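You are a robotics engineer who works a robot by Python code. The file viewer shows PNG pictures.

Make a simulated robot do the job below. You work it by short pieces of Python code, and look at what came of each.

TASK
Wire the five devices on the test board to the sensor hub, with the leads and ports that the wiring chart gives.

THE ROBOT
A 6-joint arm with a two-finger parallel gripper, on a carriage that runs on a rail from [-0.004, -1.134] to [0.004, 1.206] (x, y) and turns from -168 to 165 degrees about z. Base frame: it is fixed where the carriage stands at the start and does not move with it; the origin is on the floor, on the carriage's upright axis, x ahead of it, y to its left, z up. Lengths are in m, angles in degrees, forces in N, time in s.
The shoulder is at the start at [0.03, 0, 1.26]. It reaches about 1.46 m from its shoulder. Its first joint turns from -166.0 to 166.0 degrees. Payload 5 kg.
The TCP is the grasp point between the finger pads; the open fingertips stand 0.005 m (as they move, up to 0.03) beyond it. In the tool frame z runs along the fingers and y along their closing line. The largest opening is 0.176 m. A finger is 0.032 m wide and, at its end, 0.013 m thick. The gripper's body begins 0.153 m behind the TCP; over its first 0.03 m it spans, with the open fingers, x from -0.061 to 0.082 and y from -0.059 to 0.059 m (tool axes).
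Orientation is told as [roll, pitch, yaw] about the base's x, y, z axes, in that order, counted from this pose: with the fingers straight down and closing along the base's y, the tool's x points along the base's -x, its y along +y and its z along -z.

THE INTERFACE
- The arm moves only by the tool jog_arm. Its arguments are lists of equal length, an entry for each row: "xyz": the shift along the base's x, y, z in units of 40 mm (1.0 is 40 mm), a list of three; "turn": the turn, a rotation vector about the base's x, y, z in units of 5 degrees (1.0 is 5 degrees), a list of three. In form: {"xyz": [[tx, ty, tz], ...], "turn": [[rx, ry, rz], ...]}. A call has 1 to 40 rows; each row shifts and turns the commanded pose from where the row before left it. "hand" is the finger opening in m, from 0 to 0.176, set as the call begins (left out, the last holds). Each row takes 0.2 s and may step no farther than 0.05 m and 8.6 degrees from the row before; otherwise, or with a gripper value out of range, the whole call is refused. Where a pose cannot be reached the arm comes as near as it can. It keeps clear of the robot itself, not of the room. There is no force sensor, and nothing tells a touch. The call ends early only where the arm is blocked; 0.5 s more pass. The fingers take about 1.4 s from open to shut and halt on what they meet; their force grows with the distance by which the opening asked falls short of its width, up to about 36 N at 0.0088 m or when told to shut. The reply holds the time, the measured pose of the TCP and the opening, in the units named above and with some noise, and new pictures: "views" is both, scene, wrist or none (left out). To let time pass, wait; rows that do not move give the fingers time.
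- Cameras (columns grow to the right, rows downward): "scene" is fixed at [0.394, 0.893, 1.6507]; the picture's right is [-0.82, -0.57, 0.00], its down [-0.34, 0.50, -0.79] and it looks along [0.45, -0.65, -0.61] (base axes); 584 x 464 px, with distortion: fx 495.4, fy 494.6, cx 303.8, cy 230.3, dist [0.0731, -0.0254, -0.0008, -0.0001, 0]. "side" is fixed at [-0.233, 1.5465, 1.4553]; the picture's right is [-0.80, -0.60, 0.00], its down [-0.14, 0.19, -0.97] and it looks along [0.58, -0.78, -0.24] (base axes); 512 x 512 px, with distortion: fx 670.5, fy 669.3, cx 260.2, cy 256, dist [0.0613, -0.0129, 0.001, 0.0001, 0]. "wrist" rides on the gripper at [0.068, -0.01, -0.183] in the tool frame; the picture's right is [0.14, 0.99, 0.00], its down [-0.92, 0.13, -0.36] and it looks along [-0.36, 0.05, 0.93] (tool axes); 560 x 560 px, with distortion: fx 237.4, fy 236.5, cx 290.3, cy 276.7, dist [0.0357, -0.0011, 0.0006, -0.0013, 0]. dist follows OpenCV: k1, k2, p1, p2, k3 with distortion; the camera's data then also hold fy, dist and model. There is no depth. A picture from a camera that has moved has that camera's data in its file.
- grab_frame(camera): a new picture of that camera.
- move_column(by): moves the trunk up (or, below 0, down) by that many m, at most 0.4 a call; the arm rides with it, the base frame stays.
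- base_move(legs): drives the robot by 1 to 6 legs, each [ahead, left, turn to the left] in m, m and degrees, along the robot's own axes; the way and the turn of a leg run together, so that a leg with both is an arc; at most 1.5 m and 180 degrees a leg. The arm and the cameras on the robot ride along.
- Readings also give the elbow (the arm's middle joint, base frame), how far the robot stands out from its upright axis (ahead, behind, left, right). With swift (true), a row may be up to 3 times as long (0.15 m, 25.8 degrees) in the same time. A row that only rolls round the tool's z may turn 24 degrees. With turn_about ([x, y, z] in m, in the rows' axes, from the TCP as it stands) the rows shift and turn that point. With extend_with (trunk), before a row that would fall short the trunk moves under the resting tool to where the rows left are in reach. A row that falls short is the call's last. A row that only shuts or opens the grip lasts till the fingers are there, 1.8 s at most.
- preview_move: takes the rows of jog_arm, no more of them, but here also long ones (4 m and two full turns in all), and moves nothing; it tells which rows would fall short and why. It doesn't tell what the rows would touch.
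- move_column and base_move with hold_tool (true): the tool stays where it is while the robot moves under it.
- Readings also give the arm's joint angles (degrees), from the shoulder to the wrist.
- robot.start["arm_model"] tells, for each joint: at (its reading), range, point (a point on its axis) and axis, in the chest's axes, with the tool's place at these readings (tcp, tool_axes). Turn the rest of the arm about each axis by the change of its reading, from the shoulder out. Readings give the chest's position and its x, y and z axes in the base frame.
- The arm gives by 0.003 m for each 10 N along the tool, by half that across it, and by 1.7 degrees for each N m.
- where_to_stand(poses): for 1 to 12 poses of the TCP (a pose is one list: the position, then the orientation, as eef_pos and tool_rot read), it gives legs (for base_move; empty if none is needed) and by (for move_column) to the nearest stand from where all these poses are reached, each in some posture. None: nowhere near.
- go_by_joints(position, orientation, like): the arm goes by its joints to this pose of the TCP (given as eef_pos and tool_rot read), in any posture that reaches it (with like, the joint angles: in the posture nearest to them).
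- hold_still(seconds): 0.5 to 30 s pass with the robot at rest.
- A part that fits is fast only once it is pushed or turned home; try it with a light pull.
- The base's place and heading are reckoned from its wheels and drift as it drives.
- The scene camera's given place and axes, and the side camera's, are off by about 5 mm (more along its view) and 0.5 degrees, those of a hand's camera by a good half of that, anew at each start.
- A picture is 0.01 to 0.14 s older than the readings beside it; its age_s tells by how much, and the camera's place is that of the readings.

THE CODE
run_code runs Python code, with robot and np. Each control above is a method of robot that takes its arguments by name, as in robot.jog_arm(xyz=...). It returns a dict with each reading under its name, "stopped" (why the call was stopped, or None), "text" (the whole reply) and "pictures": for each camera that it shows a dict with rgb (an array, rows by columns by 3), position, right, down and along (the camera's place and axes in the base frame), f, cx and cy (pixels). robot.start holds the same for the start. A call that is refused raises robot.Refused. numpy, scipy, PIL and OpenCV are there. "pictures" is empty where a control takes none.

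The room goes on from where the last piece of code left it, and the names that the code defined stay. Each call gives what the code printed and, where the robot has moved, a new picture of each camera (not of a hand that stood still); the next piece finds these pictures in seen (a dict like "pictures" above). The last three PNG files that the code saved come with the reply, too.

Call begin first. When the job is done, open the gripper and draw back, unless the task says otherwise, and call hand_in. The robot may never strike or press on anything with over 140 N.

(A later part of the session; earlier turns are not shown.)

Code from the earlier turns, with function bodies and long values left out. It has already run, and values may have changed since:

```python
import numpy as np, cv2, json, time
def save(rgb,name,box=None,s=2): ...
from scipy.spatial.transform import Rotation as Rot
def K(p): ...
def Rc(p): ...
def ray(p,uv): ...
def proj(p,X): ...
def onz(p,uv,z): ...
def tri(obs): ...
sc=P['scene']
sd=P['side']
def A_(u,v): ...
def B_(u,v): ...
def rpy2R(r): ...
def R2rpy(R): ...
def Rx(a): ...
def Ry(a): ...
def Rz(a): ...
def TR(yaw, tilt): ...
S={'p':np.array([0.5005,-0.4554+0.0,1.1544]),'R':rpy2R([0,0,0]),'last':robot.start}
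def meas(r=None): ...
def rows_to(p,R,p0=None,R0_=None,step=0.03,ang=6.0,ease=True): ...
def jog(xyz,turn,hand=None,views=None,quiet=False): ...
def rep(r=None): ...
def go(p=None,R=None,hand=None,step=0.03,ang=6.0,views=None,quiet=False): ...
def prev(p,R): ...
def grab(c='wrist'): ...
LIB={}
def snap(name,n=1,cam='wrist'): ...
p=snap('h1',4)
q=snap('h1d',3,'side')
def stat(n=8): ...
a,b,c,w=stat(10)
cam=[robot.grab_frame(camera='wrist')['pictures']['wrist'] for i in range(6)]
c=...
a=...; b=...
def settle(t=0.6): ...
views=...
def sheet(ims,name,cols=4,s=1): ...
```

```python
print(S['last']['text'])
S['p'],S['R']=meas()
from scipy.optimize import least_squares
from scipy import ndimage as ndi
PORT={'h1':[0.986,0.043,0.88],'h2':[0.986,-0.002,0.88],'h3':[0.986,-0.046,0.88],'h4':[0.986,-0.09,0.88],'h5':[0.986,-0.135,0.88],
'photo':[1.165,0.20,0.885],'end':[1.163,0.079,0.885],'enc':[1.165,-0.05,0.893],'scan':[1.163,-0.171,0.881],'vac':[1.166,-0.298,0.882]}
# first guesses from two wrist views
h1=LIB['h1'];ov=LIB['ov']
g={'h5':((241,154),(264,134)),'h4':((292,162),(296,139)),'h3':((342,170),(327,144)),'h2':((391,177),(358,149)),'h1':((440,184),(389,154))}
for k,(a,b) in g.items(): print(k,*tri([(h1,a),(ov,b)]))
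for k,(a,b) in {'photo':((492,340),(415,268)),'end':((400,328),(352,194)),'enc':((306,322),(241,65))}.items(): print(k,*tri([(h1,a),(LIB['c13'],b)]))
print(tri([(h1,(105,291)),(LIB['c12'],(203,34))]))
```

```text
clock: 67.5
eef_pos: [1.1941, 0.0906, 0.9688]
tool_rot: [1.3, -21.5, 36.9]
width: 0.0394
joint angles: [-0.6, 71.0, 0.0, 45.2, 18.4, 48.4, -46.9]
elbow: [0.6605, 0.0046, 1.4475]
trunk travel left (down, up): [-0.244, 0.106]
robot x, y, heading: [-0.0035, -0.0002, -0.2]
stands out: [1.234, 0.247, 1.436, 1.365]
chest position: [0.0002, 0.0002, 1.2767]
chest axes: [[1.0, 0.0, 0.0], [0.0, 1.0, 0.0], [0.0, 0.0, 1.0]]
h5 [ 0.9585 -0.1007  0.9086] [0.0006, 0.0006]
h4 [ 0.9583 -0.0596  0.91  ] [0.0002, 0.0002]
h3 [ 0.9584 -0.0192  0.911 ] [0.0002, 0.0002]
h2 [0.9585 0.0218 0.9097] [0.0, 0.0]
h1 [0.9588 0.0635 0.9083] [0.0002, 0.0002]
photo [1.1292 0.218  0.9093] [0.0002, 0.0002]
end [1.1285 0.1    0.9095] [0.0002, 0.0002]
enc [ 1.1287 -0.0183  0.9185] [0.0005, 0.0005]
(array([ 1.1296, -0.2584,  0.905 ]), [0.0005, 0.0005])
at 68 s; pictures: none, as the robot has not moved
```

```python
PORT={'h1':[0.9588,0.0635,0.909],'h2':[0.9585,0.0218,0.909],'h3':[0.9584,-0.0192,0.909],'h4':[0.9583,-0.0596,0.909],'h5':[0.9585,-0.1007,0.909],
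'photo':[1.1292,0.218,0.9093],'end':[1.1285,0.1,0.9095],'enc':[1.1287,-0.0183,0.9185],'scan':[1.129,-0.138,0.905],'vac':[1.1296,-0.2584,0.905]}
PORT={k:np.array(v) for k,v in PORT.items()}
def rectify(p,X,e1,e2,half,res):
    n=int(round(half/res)); a=np.arange(-n,n+1)*res
    G=np.array(X)+a[None,:,None]*np.array(e1)+a[:,None,None]*np.array(e2)
    uv=proj(p,G.reshape(-1,3)).reshape(2*n+1,2*n+1,2).astype(np.float32)
    return cv2.remap(p['rgb'],uv[...,0],uv[...,1],cv2.INTER_CUBIC),a
def finddot(p,X,srch=0.005):
    uv=proj(p,X)
    if not(12<uv[0]<p['rgb'].shape[1]-12 and 12<uv[1]<390) or (X-p['position'])@p['along']<0.03: return None
    res=0.00025
    im,a=rectify(p,X,[1,0,0],[0,1,0],0.009+srch,res); g=im.astype(np.float32).mean(2)
    n=int(0.0085/res); yy,xx=np.mgrid[-n:n+1,-n:n+1]*res; T=cv2.GaussianBlur((np.hypot(xx,yy)>0.0046).astype(np.float32),(0,0),3)
    M=(np.hypot(xx,yy)<0.0083).astype(np.float32)
    c=cv2.matchTemplate(g,T,cv2.TM_CCOEFF_NORMED,mask=M); c=np.nan_to_num(c)
    i,j=np.unravel_index(c.argmax(),c.shape)
    if c[i,j]<0.88 or i in(0,c.shape[0]-1) or j in(0,c.shape[1]-1): return None
    di=.5*(c[i-1,j]-c[i+1,j])/(c[i-1,j]-2*c[i,j]+c[i+1,j]);dj=.5*(c[i,j-1]-c[i,j+1])/(c[i,j-1]-2*c[i,j]+c[i,j+1])
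    Y=X+np.array([a[j+n]+dj*res,a[i+n]+di*res,0]); return proj(p,Y),Y,c[i,j]
def corr(p,he):
    q=dict(p);R=Rc(p); q['position']=p['position']+R@he[:3]; R=R@Rot.from_rotvec(he[3:6]).as_matrix()
    q['right'],q['down'],q['along']=R.T; return q
names=['ov','h1']+['c%d'%i for i in range(14)]
keys=list(PORT)
def BA(he0):
    obs=[]
    for n in names:
        for k in keys:
            d=finddot(corr(LIB[n],he0),PORT[k],0.007)
            if d: obs.append((n,k,d[0]))
    def f(x):
        cs={n:corr(LIB[n],x[:6]) for n in names}; X=x[6:].reshape(-1,3)
        return np.concatenate([proj(cs[n],X[keys.index(k)])-uv for n,k,uv in obs])
    s=least_squares(f,np.r_[he0,np.concatenate([PORT[k] for k in keys])],loss='soft_l1',f_scale=0.7,x_scale=0.001)
    return s,obs
s,obs=BA(np.zeros(6)); HE=s.x[:6]
for i,k in enumerate(keys): PORT[k]=s.x[6+3*i:9+3*i]
s,obs=BA(HE); HE=s.x[:6]
print(len(obs),HE[:3]*1e3,np.degrees(HE[3:]),s.fun.std())
for i,k in enumerate(keys): PORT[k]=s.x[6+3*i:9+3*i]; print(k,PORT[k])
r=s.fun.reshape(-1,2)
for n in names:
    m=[i for i,o in enumerate(obs) if o[0]==n]; print(n,len(m),r[m].mean(0).round(2),r[m].std(0).round(2))
```

```text
85 [ 0.0712 -0.6317  2.8439] [-0.2768 -0.0785  0.0815] 0.8878002503442446
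h1 [0.9613 0.0672 0.9   ]
h2 [0.9606 0.0251 0.9001]
h3 [ 0.9604 -0.0167  0.8998]
h4 [ 0.9603 -0.0584  0.8996]
h5 [ 0.96   -0.1004  0.8995]
photo [1.1319 0.2216 0.9059]
end [1.1318 0.1024 0.9046]
enc [ 1.1318 -0.0174  0.9128]
scan [ 1.1314 -0.1373  0.8986]
vac [ 1.1306 -0.2573  0.9025]
ov 8 [0.96 0.7 ] [0.17 0.17]
h1 9 [ 1.31 -1.87] [0.29 0.48]
c0 6 [-0.8   0.44] [0.32 0.42]
c1 8 [-0.4 -0.7] [1.01 0.45]
c2 5 [-0.06  0.45] [0.37 0.29]
c3 6 [-0.88  0.51] [0.41 0.26]
c4 5 [-0.42 -0.29] [0.22 0.54]
c5 8 [-0.72  0.88] [0.12 0.35]
c6 8 [0.73 0.06] [0.18 0.2 ]
c7 3 [0.15 0.66] [0.34 0.07]
c8 3 [-0.28 -0.11] [0.54 0.21]
c9 3 [-0.48  0.39] [0.27 0.13]
c10 2 [-0.55 -0.88] [0.54 0.15]
c11 3 [ 1.48 -0.59] [0.28 0.07]
c12 5 [ 0.06 -0.36] [0.45 0.43]
c13 3 [-0.65 -0.65] [0.73 0.11]
at 68 s; pictures: none, as the robot has not moved
```

```python
def BA2():
    nv=len(names)
    def f(x):
        X=x[6:36].reshape(-1,3); D=x[36:].reshape(-1,6)
        cs={n:corr(LIB[n],x[:6]+D[i]) for i,n in enumerate(names)}
        r=np.concatenate([proj(cs[n],X[keys.index(k)])-uv for n,k,uv in obs])/0.15
        return np.r_[r,(D[:,:3]/0.0008).ravel(),(D[:,3:]/np.radians(0.15)).ravel(),x[:3]/0.003,x[3:6]/np.radians(0.3)]
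    return least_squares(f,np.r_[HE,np.concatenate([PORT[k] for k in keys]),np.zeros(6*nv)],x_scale=0.001,loss='soft_l1',f_scale=2)
s2=BA2(); HE=s2.x[:6]; print(HE[:3]*1e3,np.degrees(HE[3:]),s2.fun[:2*len(obs)].std()*.15)
for i,k in enumerate(keys): PORT[k]=s2.x[6+3*i:9+3*i]; print(k,PORT[k])
D=s2.x[36:].reshape(-1,6)
for n,d in zip(names,D): print(n,(d[:3]*1e3).round(1),np.degrees(d[3:]).round(2))
def C(n): return corr(LIB[n],HE+(D[names.index(n)] if n in names else 0))
def goto(p=None,R=None,hand=None,step=0.03,ang=6.0,fix=1,quiet=False):
    """free-air move, steered by the measured pose"""
    mp,mR=meas()
    if np.linalg.norm(mp-S['p'])>0.0015 or Rot.from_matrix(mR@S['R'].T).magnitude()>0.008: S['p'],S['R']=mp,mR
    p=S['p'].copy() if p is None else np.array(p,float); R=S['R'].copy() if R is None else R
    go(p,R,hand,step,ang,quiet=True); settle(0.5)
    for i in range(fix):
        mp,mR=meas()
        if np.linalg.norm(mp-p)<0.0006 and Rot.from_matrix(mR@R.T).magnitude()<0.005: break
        if np.linalg.norm(mp-p)>0.01: print('FAR OFF',mp-p)
        S['p'],S['R']=mp,mR; go(p,R,quiet=True); settle(0.5)
    if not quiet: rep()
goto([1.1,0.0,1.05],TR(20,-15))
goto([0.88,-0.28,0.99],TR(90,20),fix=2)
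p=snap('r0',3); save(p['rgb'],'a.png',(100,50,500,350),3)
```

```text
[0.8017 1.4422 1.6712] [ 0.0272 -0.2355 -0.062 ] 0.07760611577578104
h1 [0.9609 0.0674 0.9009]
h2 [0.9606 0.0255 0.901 ]
h3 [ 0.9605 -0.0166  0.9011]
h4 [ 0.9603 -0.0585  0.901 ]
h5 [ 0.9601 -0.1005  0.9009]
photo [1.1325 0.2227 0.9052]
end [1.132  0.1026 0.9051]
enc [ 1.1314 -0.0174  0.9151]
scan [ 1.1311 -0.1375  0.9007]
vac [ 1.1304 -0.2574  0.9048]
ov [1.2 0.5 0.6] [-0.11  0.09  0.08]
h1 [ 0.9 -1.2 -0.7] [ 0.06  0.04 -0.01]
c0 [-0.6  0.3  0.1] [-0.01 -0.04  0.  ]
c1 [-0.2 -0.3 -1.3] [ 0.03 -0.02  0.04]
c2 [ 0.2  0.3 -0.4] [ 0.04 -0.   -0.05]
c3 [-0.9  0.1 -0.1] [-0.01 -0.01 -0.02]
c4 [-0.3 -0.1  0.2] [ 0.08  0.04 -0.11]
c5 [-0.9  1.  -0.2] [-0.07 -0.01 -0.01]
c6 [0.7 0.  0.1] [-0.02  0.02 -0.04]
c7 [0.  0.1 0.6] [-0.05 -0.    0.02]
c8 [-0.2  0.3 -0.5] [-0.01 -0.07  0.06]
c9 [-0.3  0.4 -0.1] [-0.06 -0.01 -0.  ]
c10 [-0.  -0.6  0.8] [ 0.03 -0.11  0.07]
c11 [ 0.9 -0.7  0.3] [ 0.01  0.09 -0.04]
c12 [ 0.4 -0.1  0.5] [ 0.07 -0.01  0.06]
c13 [-0.5 -0.2 -0.1] [ 0.03 -0.03 -0.06]
t 71.5 pos [ 1.0991 -0.0005  1.0495] err mm [-0.9 -0.5 -0.5] rot err [ 0.24  0.19 -0.42] w 0.0394 q [1.8, 57.0, 0.0, 65.4, 8.1, 44.2, -26.7]
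t 78.0 pos [ 0.88   -0.2808  0.9896] err mm [ 0.  -0.8 -0.4] rot err [ 0.   -0.09  0.03] w 0.0394 q [11.1, 50.9, 0.0, 89.7, -31.6, 39.9, -76.3]
at 78 s; pictures: scene, wrist, side, a.png
```

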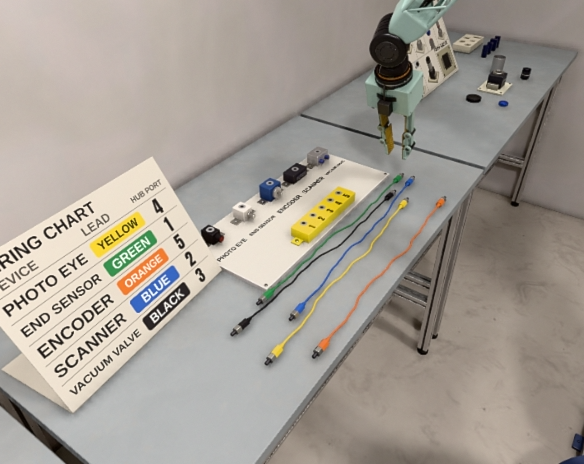

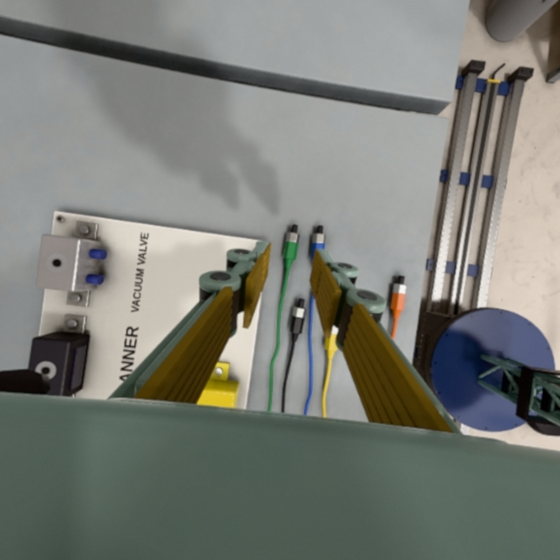

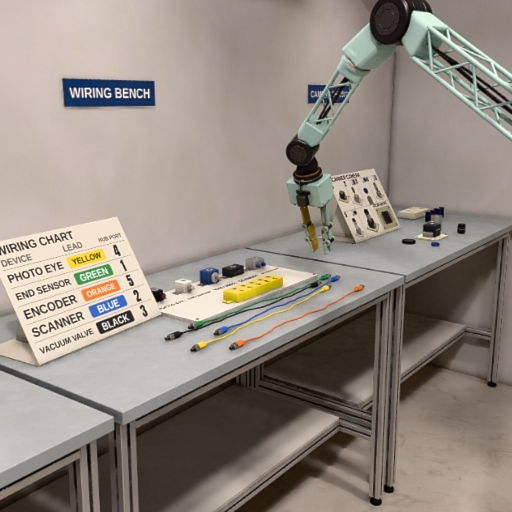

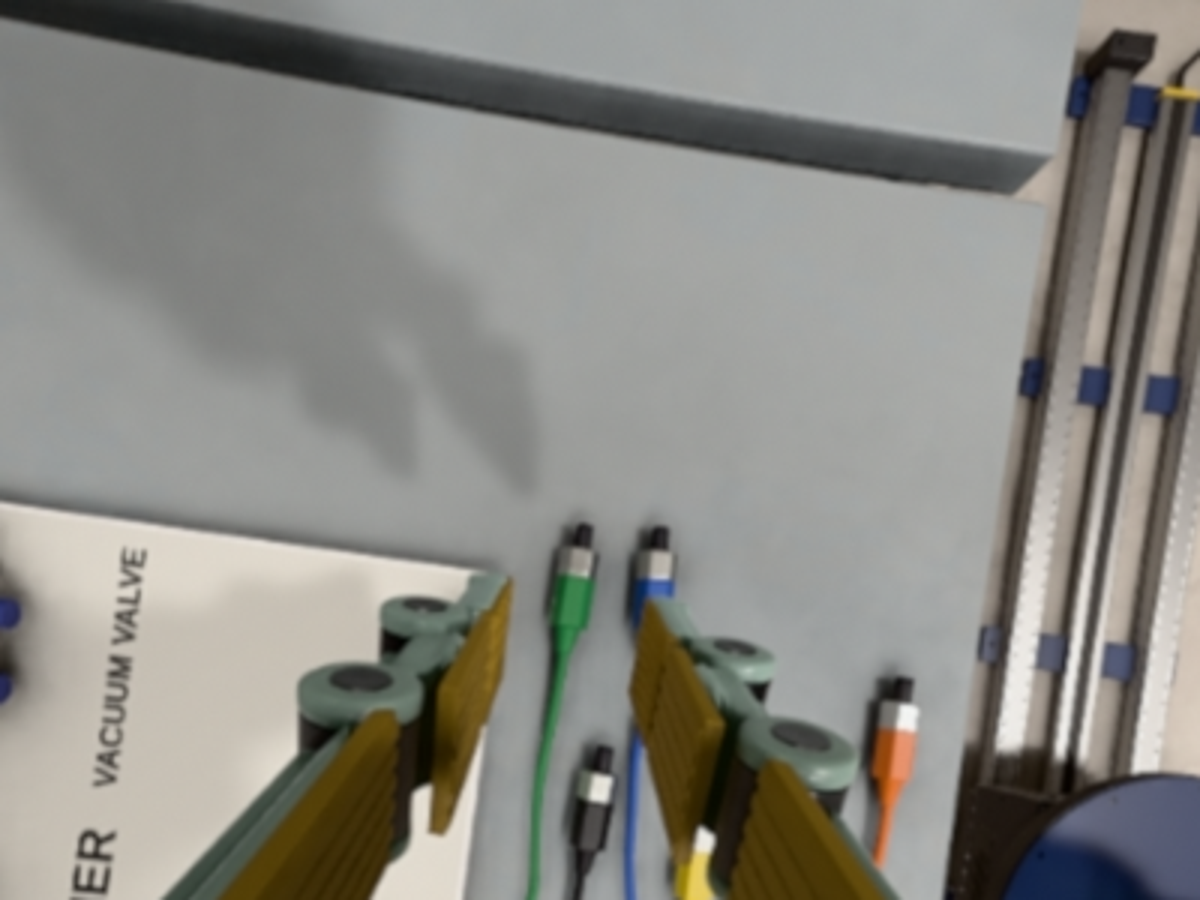

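```python
p=C('r0'); 
for k,uv in {'oR':(399,290),'gR':(291,245),'bR':(318,240),'kR':(298,318)}.items(): print(k,onz(p,uv,0.875))
goto([0.83,-0.27,0.96],TR(60,-10),fix=0)
goto([0.80,-0.27,0.95],TR(0,-20),fix=0); p=snap('r1',4)
goto([0.93,-0.27,0.96],TR(0,-25),fix=0); p=snap('r2',4)
save(LIB['r1']['rgb'],'a.png',(80,0,480,300),3);save(LIB['r2']['rgb'],'b.png',(80,0,480,300),3)
```

```text
oR [ 0.7327 -0.2754  0.875 ]
gR [ 0.8807 -0.3151  0.875 ]
bR [ 0.8469 -0.3262  0.875 ]
kR [ 0.8594 -0.2224  0.875 ]
t 81.1 pos [ 0.8297 -0.2702  0.9589] err mm [-0.3 -0.2 -1.1] rot err [ 0.01  0.22 -0.07] w 0.0394 q [22.5, 50.0, 0.0, 94.5, 17.0, 35.5, -96.4]
t 84.8 pos [ 0.7997 -0.2718  0.9485] err mm [-0.3 -1.8 -1.5] rot err [-0.  -0.2 -0.2] w 0.0394 q [22.5, 45.7, 0.0, 113.1, 73.2, 7.9, -94.0]
t 87.3 pos [ 0.9296 -0.2685  0.9585] err mm [-0.4  1.5 -1.5] rot err [ 0.09  0.2  -0.16] w 0.0394 q [19.5, 50.2, 0.0, 99.3, 50.0, 10.7, -67.1]
at 87 s; pictures: scene, wrist, side, a.png, b.png
```

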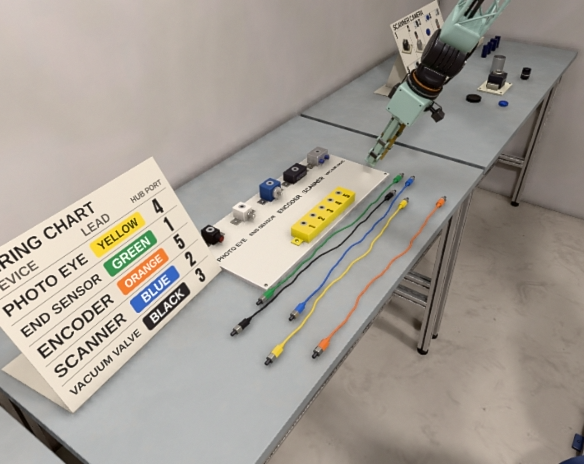

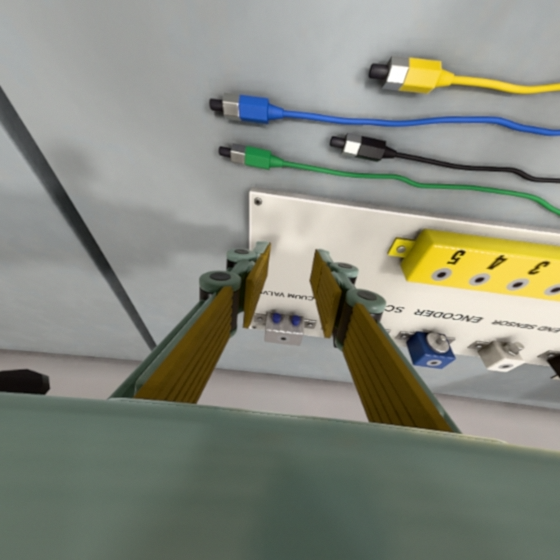

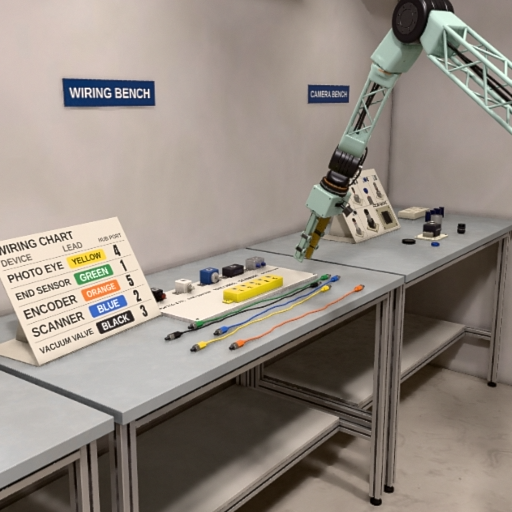

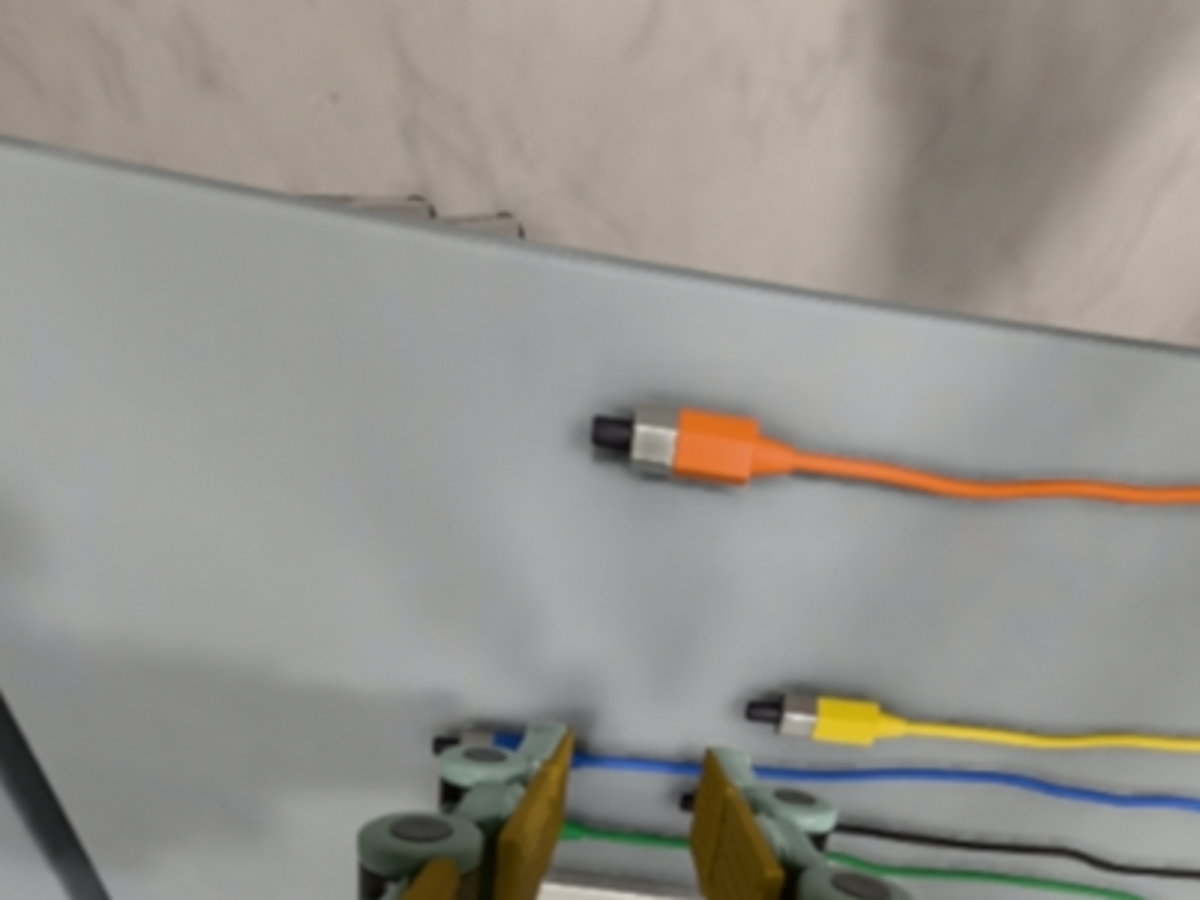

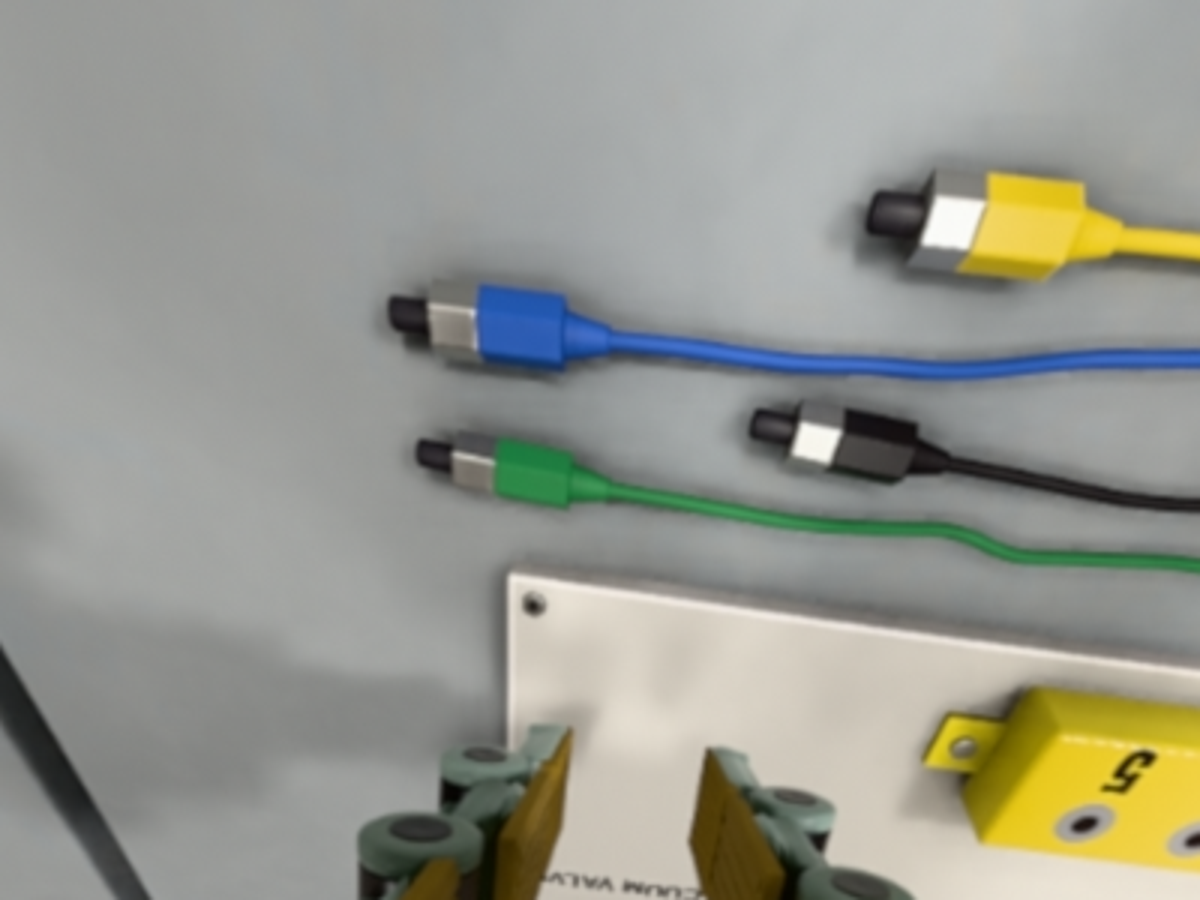

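```python
def U(u,v,x0=80,y0=0,s=3): return (x0+(u+.5)/s-.5,y0+(v+.5)/s-.5)
r0,r1,r2=C('r0'),C('r1'),C('r2')
print('ytip',tri([(r1,U(748,711)),(r2,U(872,212))]))
print('ycone',tri([(r1,U(905,728)),(r2,U(1120,239))]))
print('gtip',tri([(r0,U(584,524,100,50)),(r2,U(418,453))]))
print('btip',tri([(r0,U(659,527,100,50)),(r2,U(389,312))]))
print('otip',tri([(r0,U(903,678,100,50)),(r1,U(592,431))]))
print('ktip',tri([(r0,U(602,748,100,50)),(r2,U(752,424))]))
print('screw',tri([(r2,U(535,604)),(C('c5'),(13,33))]), tri([(r2,U(535,604)),(C('ov'),(108.5,72.5))]))
def grid(im,a,step=0.01,s=1,o=(0,0)):
    im=np.ascontiguousarray(im); res=a[1]-a[0]
    for ax in(0,1):
        for v in np.arange(np.ceil((o[ax]+a[0])/step),np.floor((o[ax]+a[-1])/step)+1)*step:
            i=int(round((v-o[ax]-a[0])/res)); n=im.shape[0]
            if ax==0: cv2.line(im,(i,0),(i,8),(255,0,0),1);cv2.putText(im,'%d'%round(v*1e3),(i-10,20),0,0.35,(255,0,0))
            else: cv2.line(im,(0,i),(8,i),(255,0,0),1);cv2.putText(im,'%d'%round(v*1e3),(10,i+4),0,0.35,(255,0,0))
    return im
```

```text
ytip (array([ 0.8106, -0.2306,  0.8644]), [0.0001, 0.0001])
ycone (array([ 0.8088, -0.1717,  0.8646]), [0.0004, 0.0004])
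gtip (array([ 0.8795, -0.3443,  0.8649]), [0.0003, 0.0003])
btip (array([ 0.846 , -0.3482,  0.8637]), [0.0007, 0.0007])
otip (array([ 0.7272, -0.2955,  0.8636]), [0.0006, 0.0006])
ktip (array([ 0.8584, -0.2466,  0.8621]), [0.0006, 0.0006])
screw (array([ 0.9194, -0.3075,  0.8707]), [0.0004, 0.0004]) (array([ 0.919 , -0.3071,  0.8713]), [0.0007, 0.0007])
at 87 s; pictures: none, as the robot has not moved
```

```python
ZA=0.864
ims=[]
for p,X in [(r2,[0.8097,-0.2,ZA]),(r1,[0.727,-0.265,ZA]),(r2,[0.846,-0.32,ZA]),(r0,[0.88,-0.315,ZA])]:
    im,a=rectify(p,X,[0,1,0],[1,0,0],0.04,0.000125); ims.append(grid(im,a,0.01,o=(X[1],X[0])))
sheet(ims,'a.png',2,1)
```

```text
at 87 s; pictures: a.png
```

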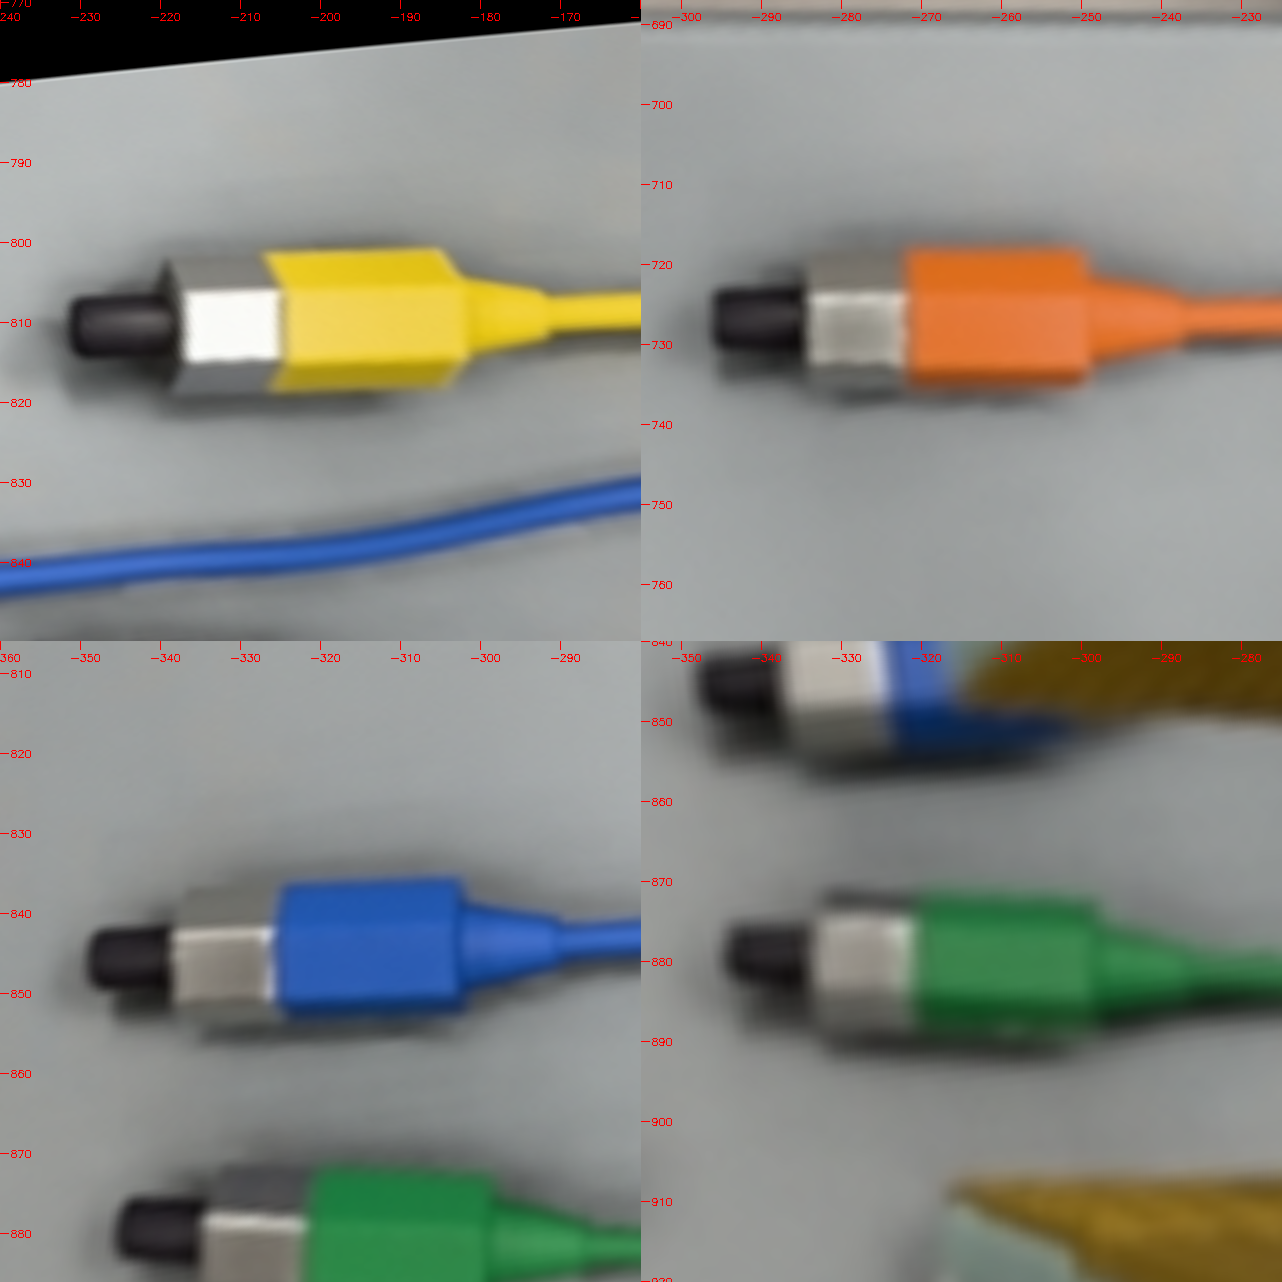

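```python
Ts=[(LIB[n]['mR'].T@(LIB[n]['position']-LIB[n]['mp']),LIB[n]['mR'].T@Rc(LIB[n])) for n in names[2:]+['r0','r1','r2']]
camT_p=np.mean([t[0] for t in Ts],0); camT_R=Rot.from_matrix([t[1] for t in Ts]).mean().as_matrix()
print(camT_p,camT_R,np.std([t[0] for t in Ts],0))
def toolcam(p):
    q=dict(p);q['position']=camT_p;q['right'],q['down'],q['along']=camT_R.T; return corr(q,HE)
goto([0.80,-0.27,0.97],TR(0,0),fix=0)
ims=[]
for w in (0.04,0.03,0.017,0.0):
    jog([[0,0,0]]*4,[[0,0,0]]*4,hand=w); settle(0.5); p=snap('f%d'%(w*1000),3)
    im,a=rectify(toolcam(p),[0.016,0,0],[0,1,0],[0,0,-1],0.045,0.00015); ims.append(grid(im,a,0.01))
sheet(ims,'a.png',2,1)
save(LIB['f17']['rgb'],'b.png',(190,200,390,400),5)
q=snap('s',3,'scene'); save(q['rgb'],'c.png',(350,60,470,200),7)
```

```text
[ 0.0675 -0.0088 -0.1815] [[ 0.138  -0.9229 -0.3594]
 [ 0.9904  0.1286  0.0501]
 [ 0.     -0.3628  0.9319]] [0.0009 0.0014 0.0009]
t 89.8 pos [ 0.8019 -0.2702  0.9718] err mm [ 1.9 -0.2  1.8] rot err [-0.   0.1  0.3] w 0.0394 q [19.2, 47.8, 0.0, 97.3, 0.0, 35.0, -19.6]
t 90.6 pos [ 0.8018 -0.2702  0.9718] err mm [ 1.8 -0.2  1.8] rot err [-0.   0.1  0.3] w 0.0394 q [19.3, 47.8, 0.0, 97.3, 0.0, 35.0, -19.6]
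t 92.5 pos [ 0.8018 -0.2702  0.9718] err mm [ 1.8 -0.2  1.8] rot err [-0.   0.1  0.3] w 0.0295 q [19.3, 47.8, 0.0, 97.3, 0.0, 35.0, -19.6]
t 94.2 pos [ 0.8019 -0.2702  0.9718] err mm [ 1.9 -0.2  1.8] rot err [-0.   0.1  0.3] w 0.0169 q [19.3, 47.8, 0.0, 97.3, 0.0, 35.0, -19.6]
t 96.1 pos [ 0.8019 -0.2702  0.9718] err mm [ 1.9 -0.2  1.8] rot err [-0.   0.1  0.3] w 0.0 q [19.2, 47.8, 0.0, 97.3, 0.0, 35.0, -19.6]
at 97 s; pictures: scene, wrist, side, a.png, b.png, c.png
```

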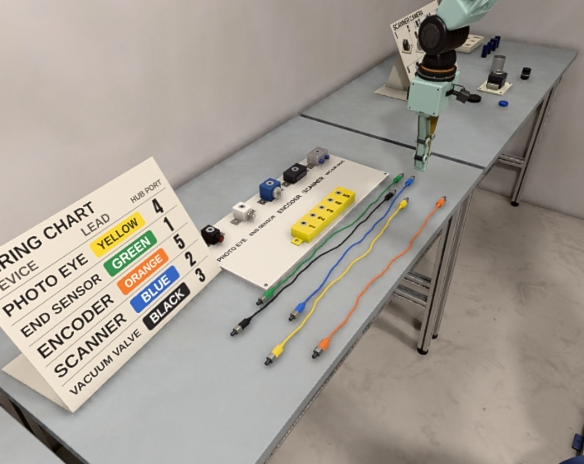

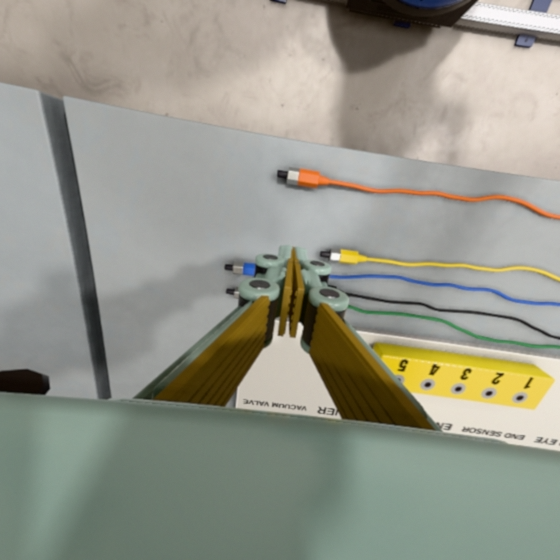

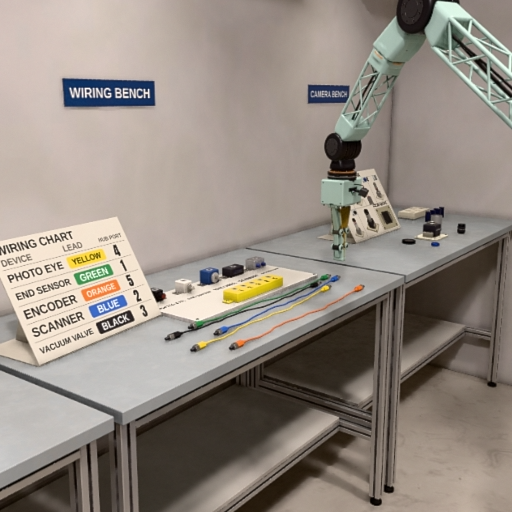

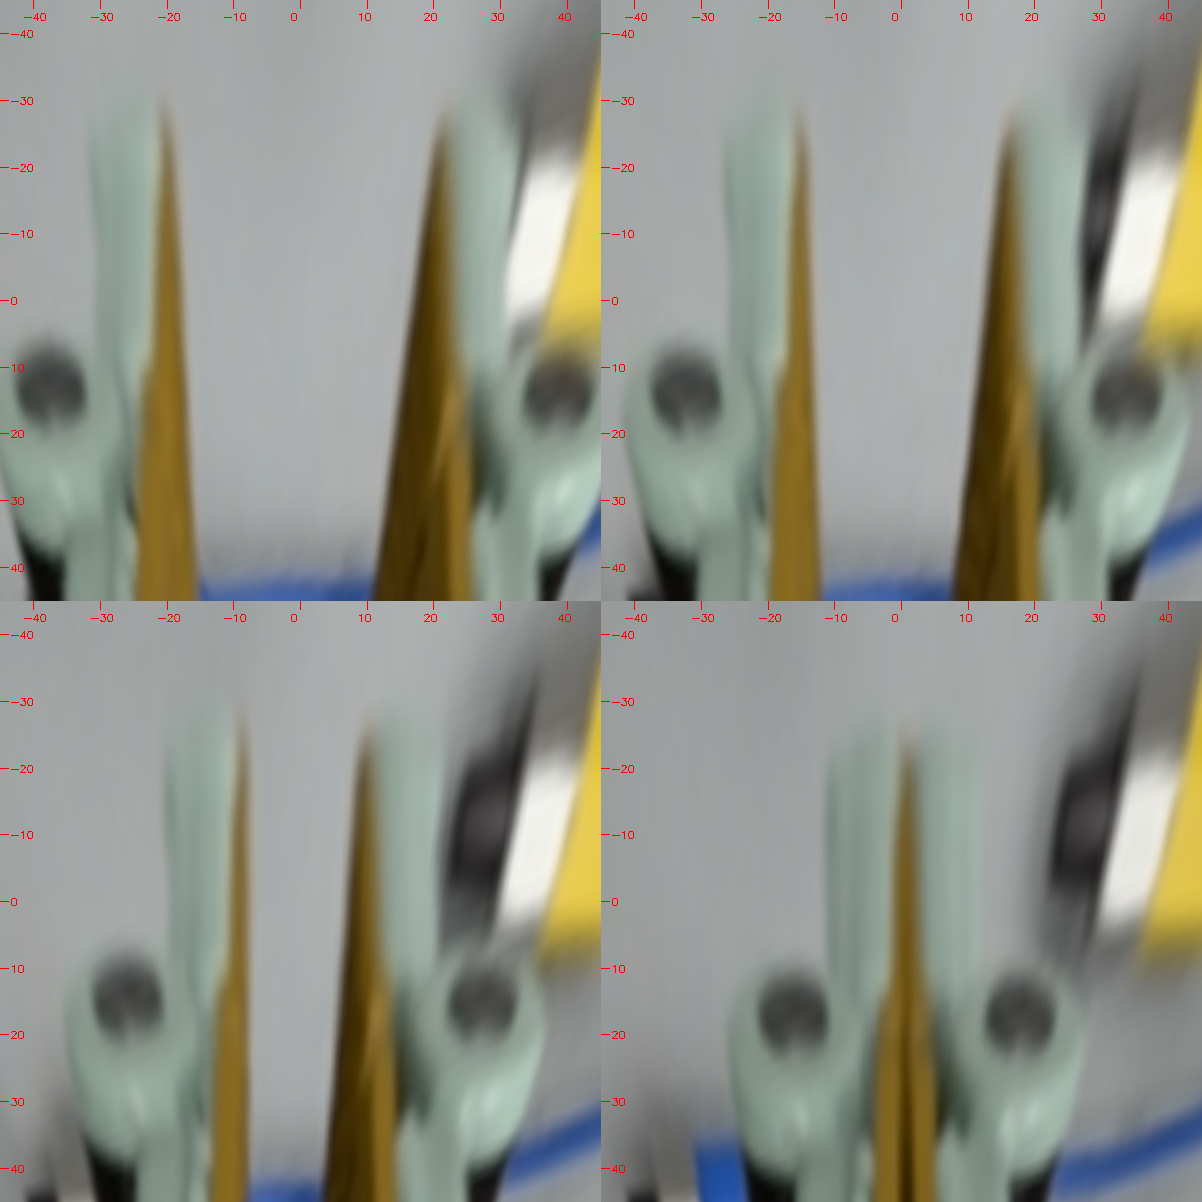

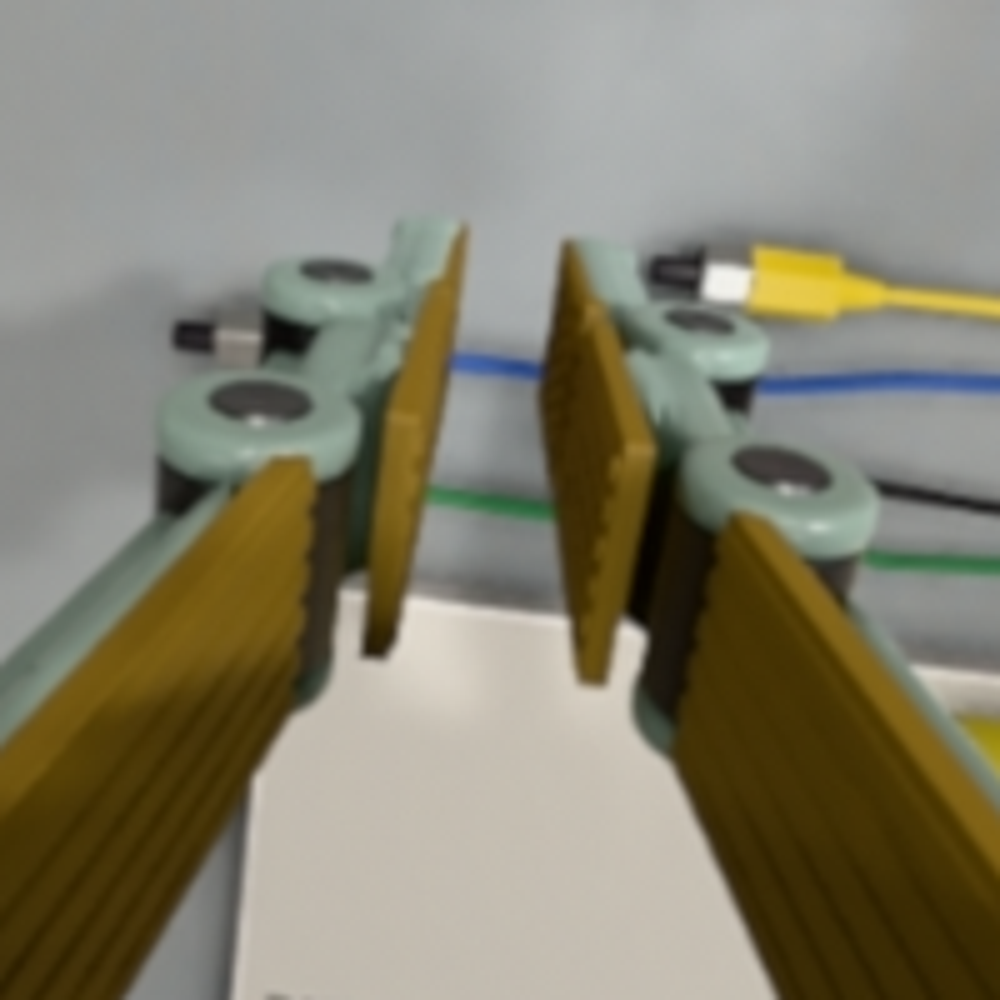

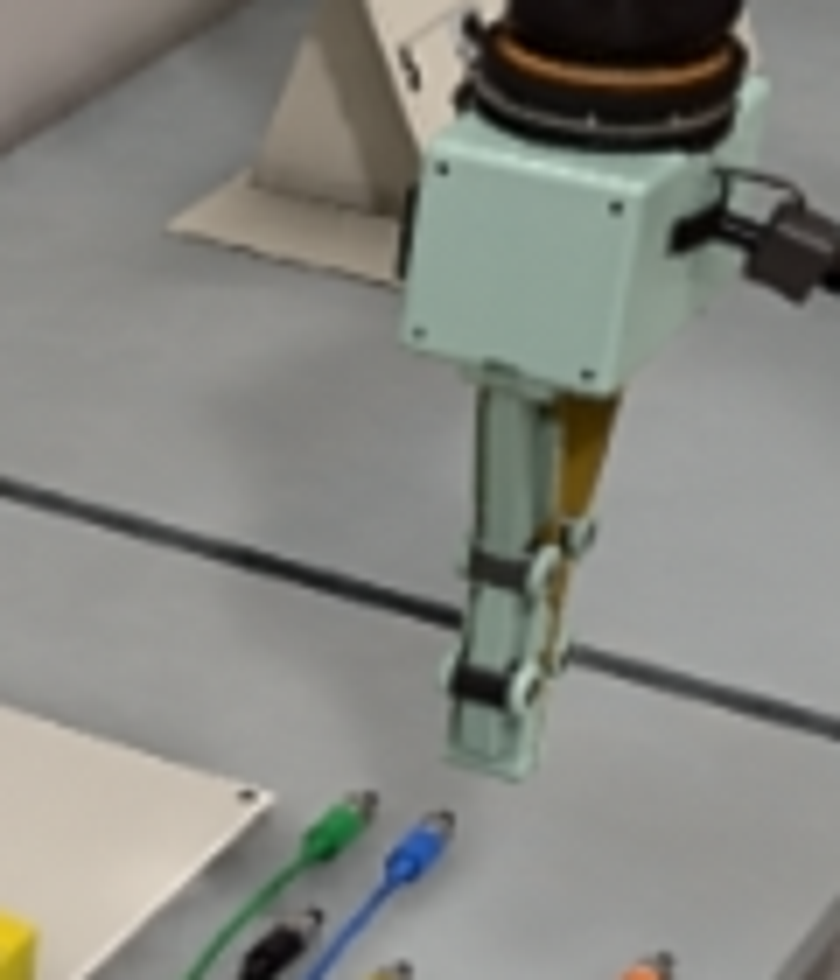

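```python
for n in names+['r0','r1','r2','f40','f0']:
    p=LIB[n]; t=p['mR'].T@(p['position']-p['mp']); r=Rot.from_matrix(p['mR'].T@Rc(p)@camT_R.T).as_rotvec(degrees=True)
    c=C(n); tc=toolcam(p); Rt=Rc(c)@Rc(tc).T; pt=c['position']-Rt@tc['position']
    Rt2=Rc(p)@camT_R.T; pt2=p['position']-Rt2@camT_p
    print(n,(t*1e3).round(1),r.round(2),'BA-eef',((pt-p['mp'])*1e3).round(1),'BA-cam',((pt-pt2)*1e3).round(1),'BA-cmd',((pt-p['cp'])*1e3).round(1))
```

```text
ov [  67.9  -10.1 -182.5] [ 0.01 -0.03 -0.05] BA-eef [0.5 0.3 0.8] BA-cam [ 0.8  1.6 -0.3] BA-cmd [ 1.6  1.3 -0.3]
h1 [  64.9   -7.9 -181.5] [0.12 0.14 0.05] BA-eef [0.5 1.3 0.1] BA-cam [-1.7  0.8 -0.3] BA-cmd [ 0.1  1.  -0.5]
c0 [  66.7   -7.2 -182. ] [-0.04  0.03 -0.04] BA-eef [1.5 0.2 0.7] BA-cam [-0.1 -0.8  0.1] BA-cmd [ 0.5  2.8 -0.9]
c1 [  65.6  -11.1 -181.1] [-0.04 -0.   -0.07] BA-eef [ 2.3 -1.2  0.9] BA-cam [-0.5 -0.9  0.9] BA-cmd [ 1.1  1.1 -0.7]
c2 [  67.7  -11.6 -181.5] [ 0.05  0.01 -0.  ] BA-eef [ 2.7 -0.7  0.4] BA-cam [-0.2  0.1  0.4] BA-cmd [ 2.6  2.1 -0.9]
c3 [  67.6   -8.  -182. ] [ 0.01  0.01 -0.05] BA-eef [ 0.3 -0.1  0.5] BA-cam [ 0.3 -0.9  0. ] BA-cmd [ 1.3  2.  -1.1]
c4 [  68.    -7.2 -181.8] [ 0.05 -0.02  0.08] BA-eef [1.1 0.8 0. ] BA-cam [-0.2  0.2 -0.3] BA-cmd [ 1.1  3.5 -1.1]
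c5 [  68.5   -7.3 -179.6] [0.07 0.15 0.04] BA-eef [ 0.6  0.5 -1.4] BA-cam [ 0.7 -0.8  1.1] BA-cmd [-0.9  1.  -0.3]
c6 [  67.7   -9.  -181.7] [ 0.06 -0.02  0.1 ] BA-eef [-0.1  0.2  0. ] BA-cam [ 0.1  0.8 -0. ] BA-cmd [-1.6  1.1 -0.9]
c7 [  68.8   -8.9 -181.8] [ 0.03 -0.14 -0.01] BA-eef [-0.2 -0.1 -0.1] BA-cam [ 0.7  0.1 -0.2] BA-cmd [-0.2  1.4 -1.2]
c8 [  68.8   -8.5 -180.6] [-0.12 -0.13 -0.07] BA-eef [-0.5  0.3 -0.5] BA-cam [-0.1 -0.5  0.6] BA-cmd [-0.   2.9 -0.9]
c9 [  67.6   -7.5 -181.1] [-0.08 -0.01  0.06] BA-eef [0.5 1.3 0.2] BA-cam [ 0.4 -0.3  0.5] BA-cmd [-2.4  1.2 -0.2]
c10 [  67.7   -8.2 -183.1] [-0.06  0.07 -0.04] BA-eef [-0.9  0.4  0.1] BA-cam [ 0.1 -0.5 -1.1] BA-cmd [-1.8  0.8 -1.7]
c11 [  67.7   -8.7 -183.1] [0.03 0.06 0.05] BA-eef [-0.4  1.6  0.8] BA-cam [ 0.2  1.2 -0.6] BA-cmd [-3.6 -0.6 -0.8]
c12 [  67.1   -8.5 -181.4] [ 0.15 -0.06 -0.06] BA-eef [ 0.3  0.6 -0.6] BA-cam [-0.2  0.3 -0.6] BA-cmd [-6.3 -8.9  0.9]
c13 [  66.5   -8.5 -182.3] [ 0.07 -0.15  0.01] BA-eef [1.1 0.1 1.3] BA-cam [ 0.2 -0.6 -0.1] BA-cmd [-4.8 -9.3  0.1]
r0 [  66.1  -11.6 -181.2] [-0.11  0.13  0.08] BA-eef [ 2.6  0.9 -0.8] BA-cam [-0.  0.  0.] BA-cmd [ 2.6  0.1 -1.2]
r1 [  68.1   -8.6 -180.7] [ 0.04  0.1  -0.05] BA-eef [-0.5  0.1 -1.2] BA-cam [ 0. -0. -0.] BA-cmd [-0.8 -1.7 -2.7]
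r2 [  68.    -9.4 -180.8] [-0.11 -0.04 -0.01] BA-eef [-0.1 -0.2 -0.7] BA-cam [-0.  0.  0.] BA-cmd [-0.5  1.3 -2.2]
f40 [  66.8   -7.2 -183. ] [ 0.07 -0.02 -0.04] BA-eef [0.8 1.5 1.5] BA-cam [ 0. -0.  0.] BA-cmd [2.6 1.3 3.3]
f0 [  66.9   -7.1 -183. ] [ 0.07 -0.02 -0.05] BA-eef [0.7 1.6 1.5] BA-cam [ 0. -0.  0.] BA-cmd [2.6 1.4 3.3]
at 97 s; pictures: none, as the robot has not moved
```

```python
camT_p=np.array([0.0678,-0.0095,-0.1825])
def camavg(p):
    """camera pose from the mean of the two readings, with the hand-eye fit"""
    Rt=Rc(p)@camT_R.T; Rm=Rot.from_matrix([Rt,Rt,p['mR']]).mean().as_matrix()
    pt=0.6*(p['position']-Rt@camT_p)+0.4*p['mp']
    q=dict(p); q['position']=pt+Rm@camT_p; q['right'],q['down'],q['along']=(Rm@camT_R).T; q['tp']=pt;q['tR']=Rm
    return corr(q,HE)
def shot(name,n=3): snap(name,n); return camavg(LIB[name])
def top(p,X,half,res,step=0.05):
    """top view: up = +x, left = +y"""
    im,a=rectify(p,X,[0,-1,0],[-1,0,0],half,res); return grid(im,a,step,o=(-X[1],-X[0]))
goto([0.92,0.0,1.0],TR(0,0),hand=0.1,fix=0); m0=shot('m0')
goto([0.90,0.33,1.0],TR(0,0),fix=0); l0=shot('l0')
goto([0.84,0.35,0.97],TR(0,-5),fix=0); l1=shot('l1')
save(top(m0,[0.85,0,0.859],0.25,0.0005),'a.png',s=1); save(top(l0,[0.88,0.38,ZA],0.2,0.0004,0.02),'b.png',s=1)
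```

```text
t 100.2 pos [0.9182 0.0011 1.0005] err mm [-1.8  1.1  0.5] rot err [-0.1 -0.2 -0. ] w 0.1002 q [-0.1, 50.4, 0.0, 85.8, -0.1, 43.6, 0.2]
t 103.9 pos [0.9014 0.3279 0.9983] err mm [ 1.4 -2.1 -1.7] rot err [-0.  -0.  -0.1] w 0.1002 q [-20.7, 53.7, 0.0, 78.0, 0.0, 48.3, 20.7]
t 106.0 pos [0.8392 0.3503 0.9718] err mm [-0.8  0.3  1.8] rot err [ 0.1   0.1  -0.09] w 0.1002 q [-24.1, 50.1, 0.0, 91.4, -3.3, 34.0, 26.8]
at 106 s; pictures: scene, wrist, side, a.png, b.png
```

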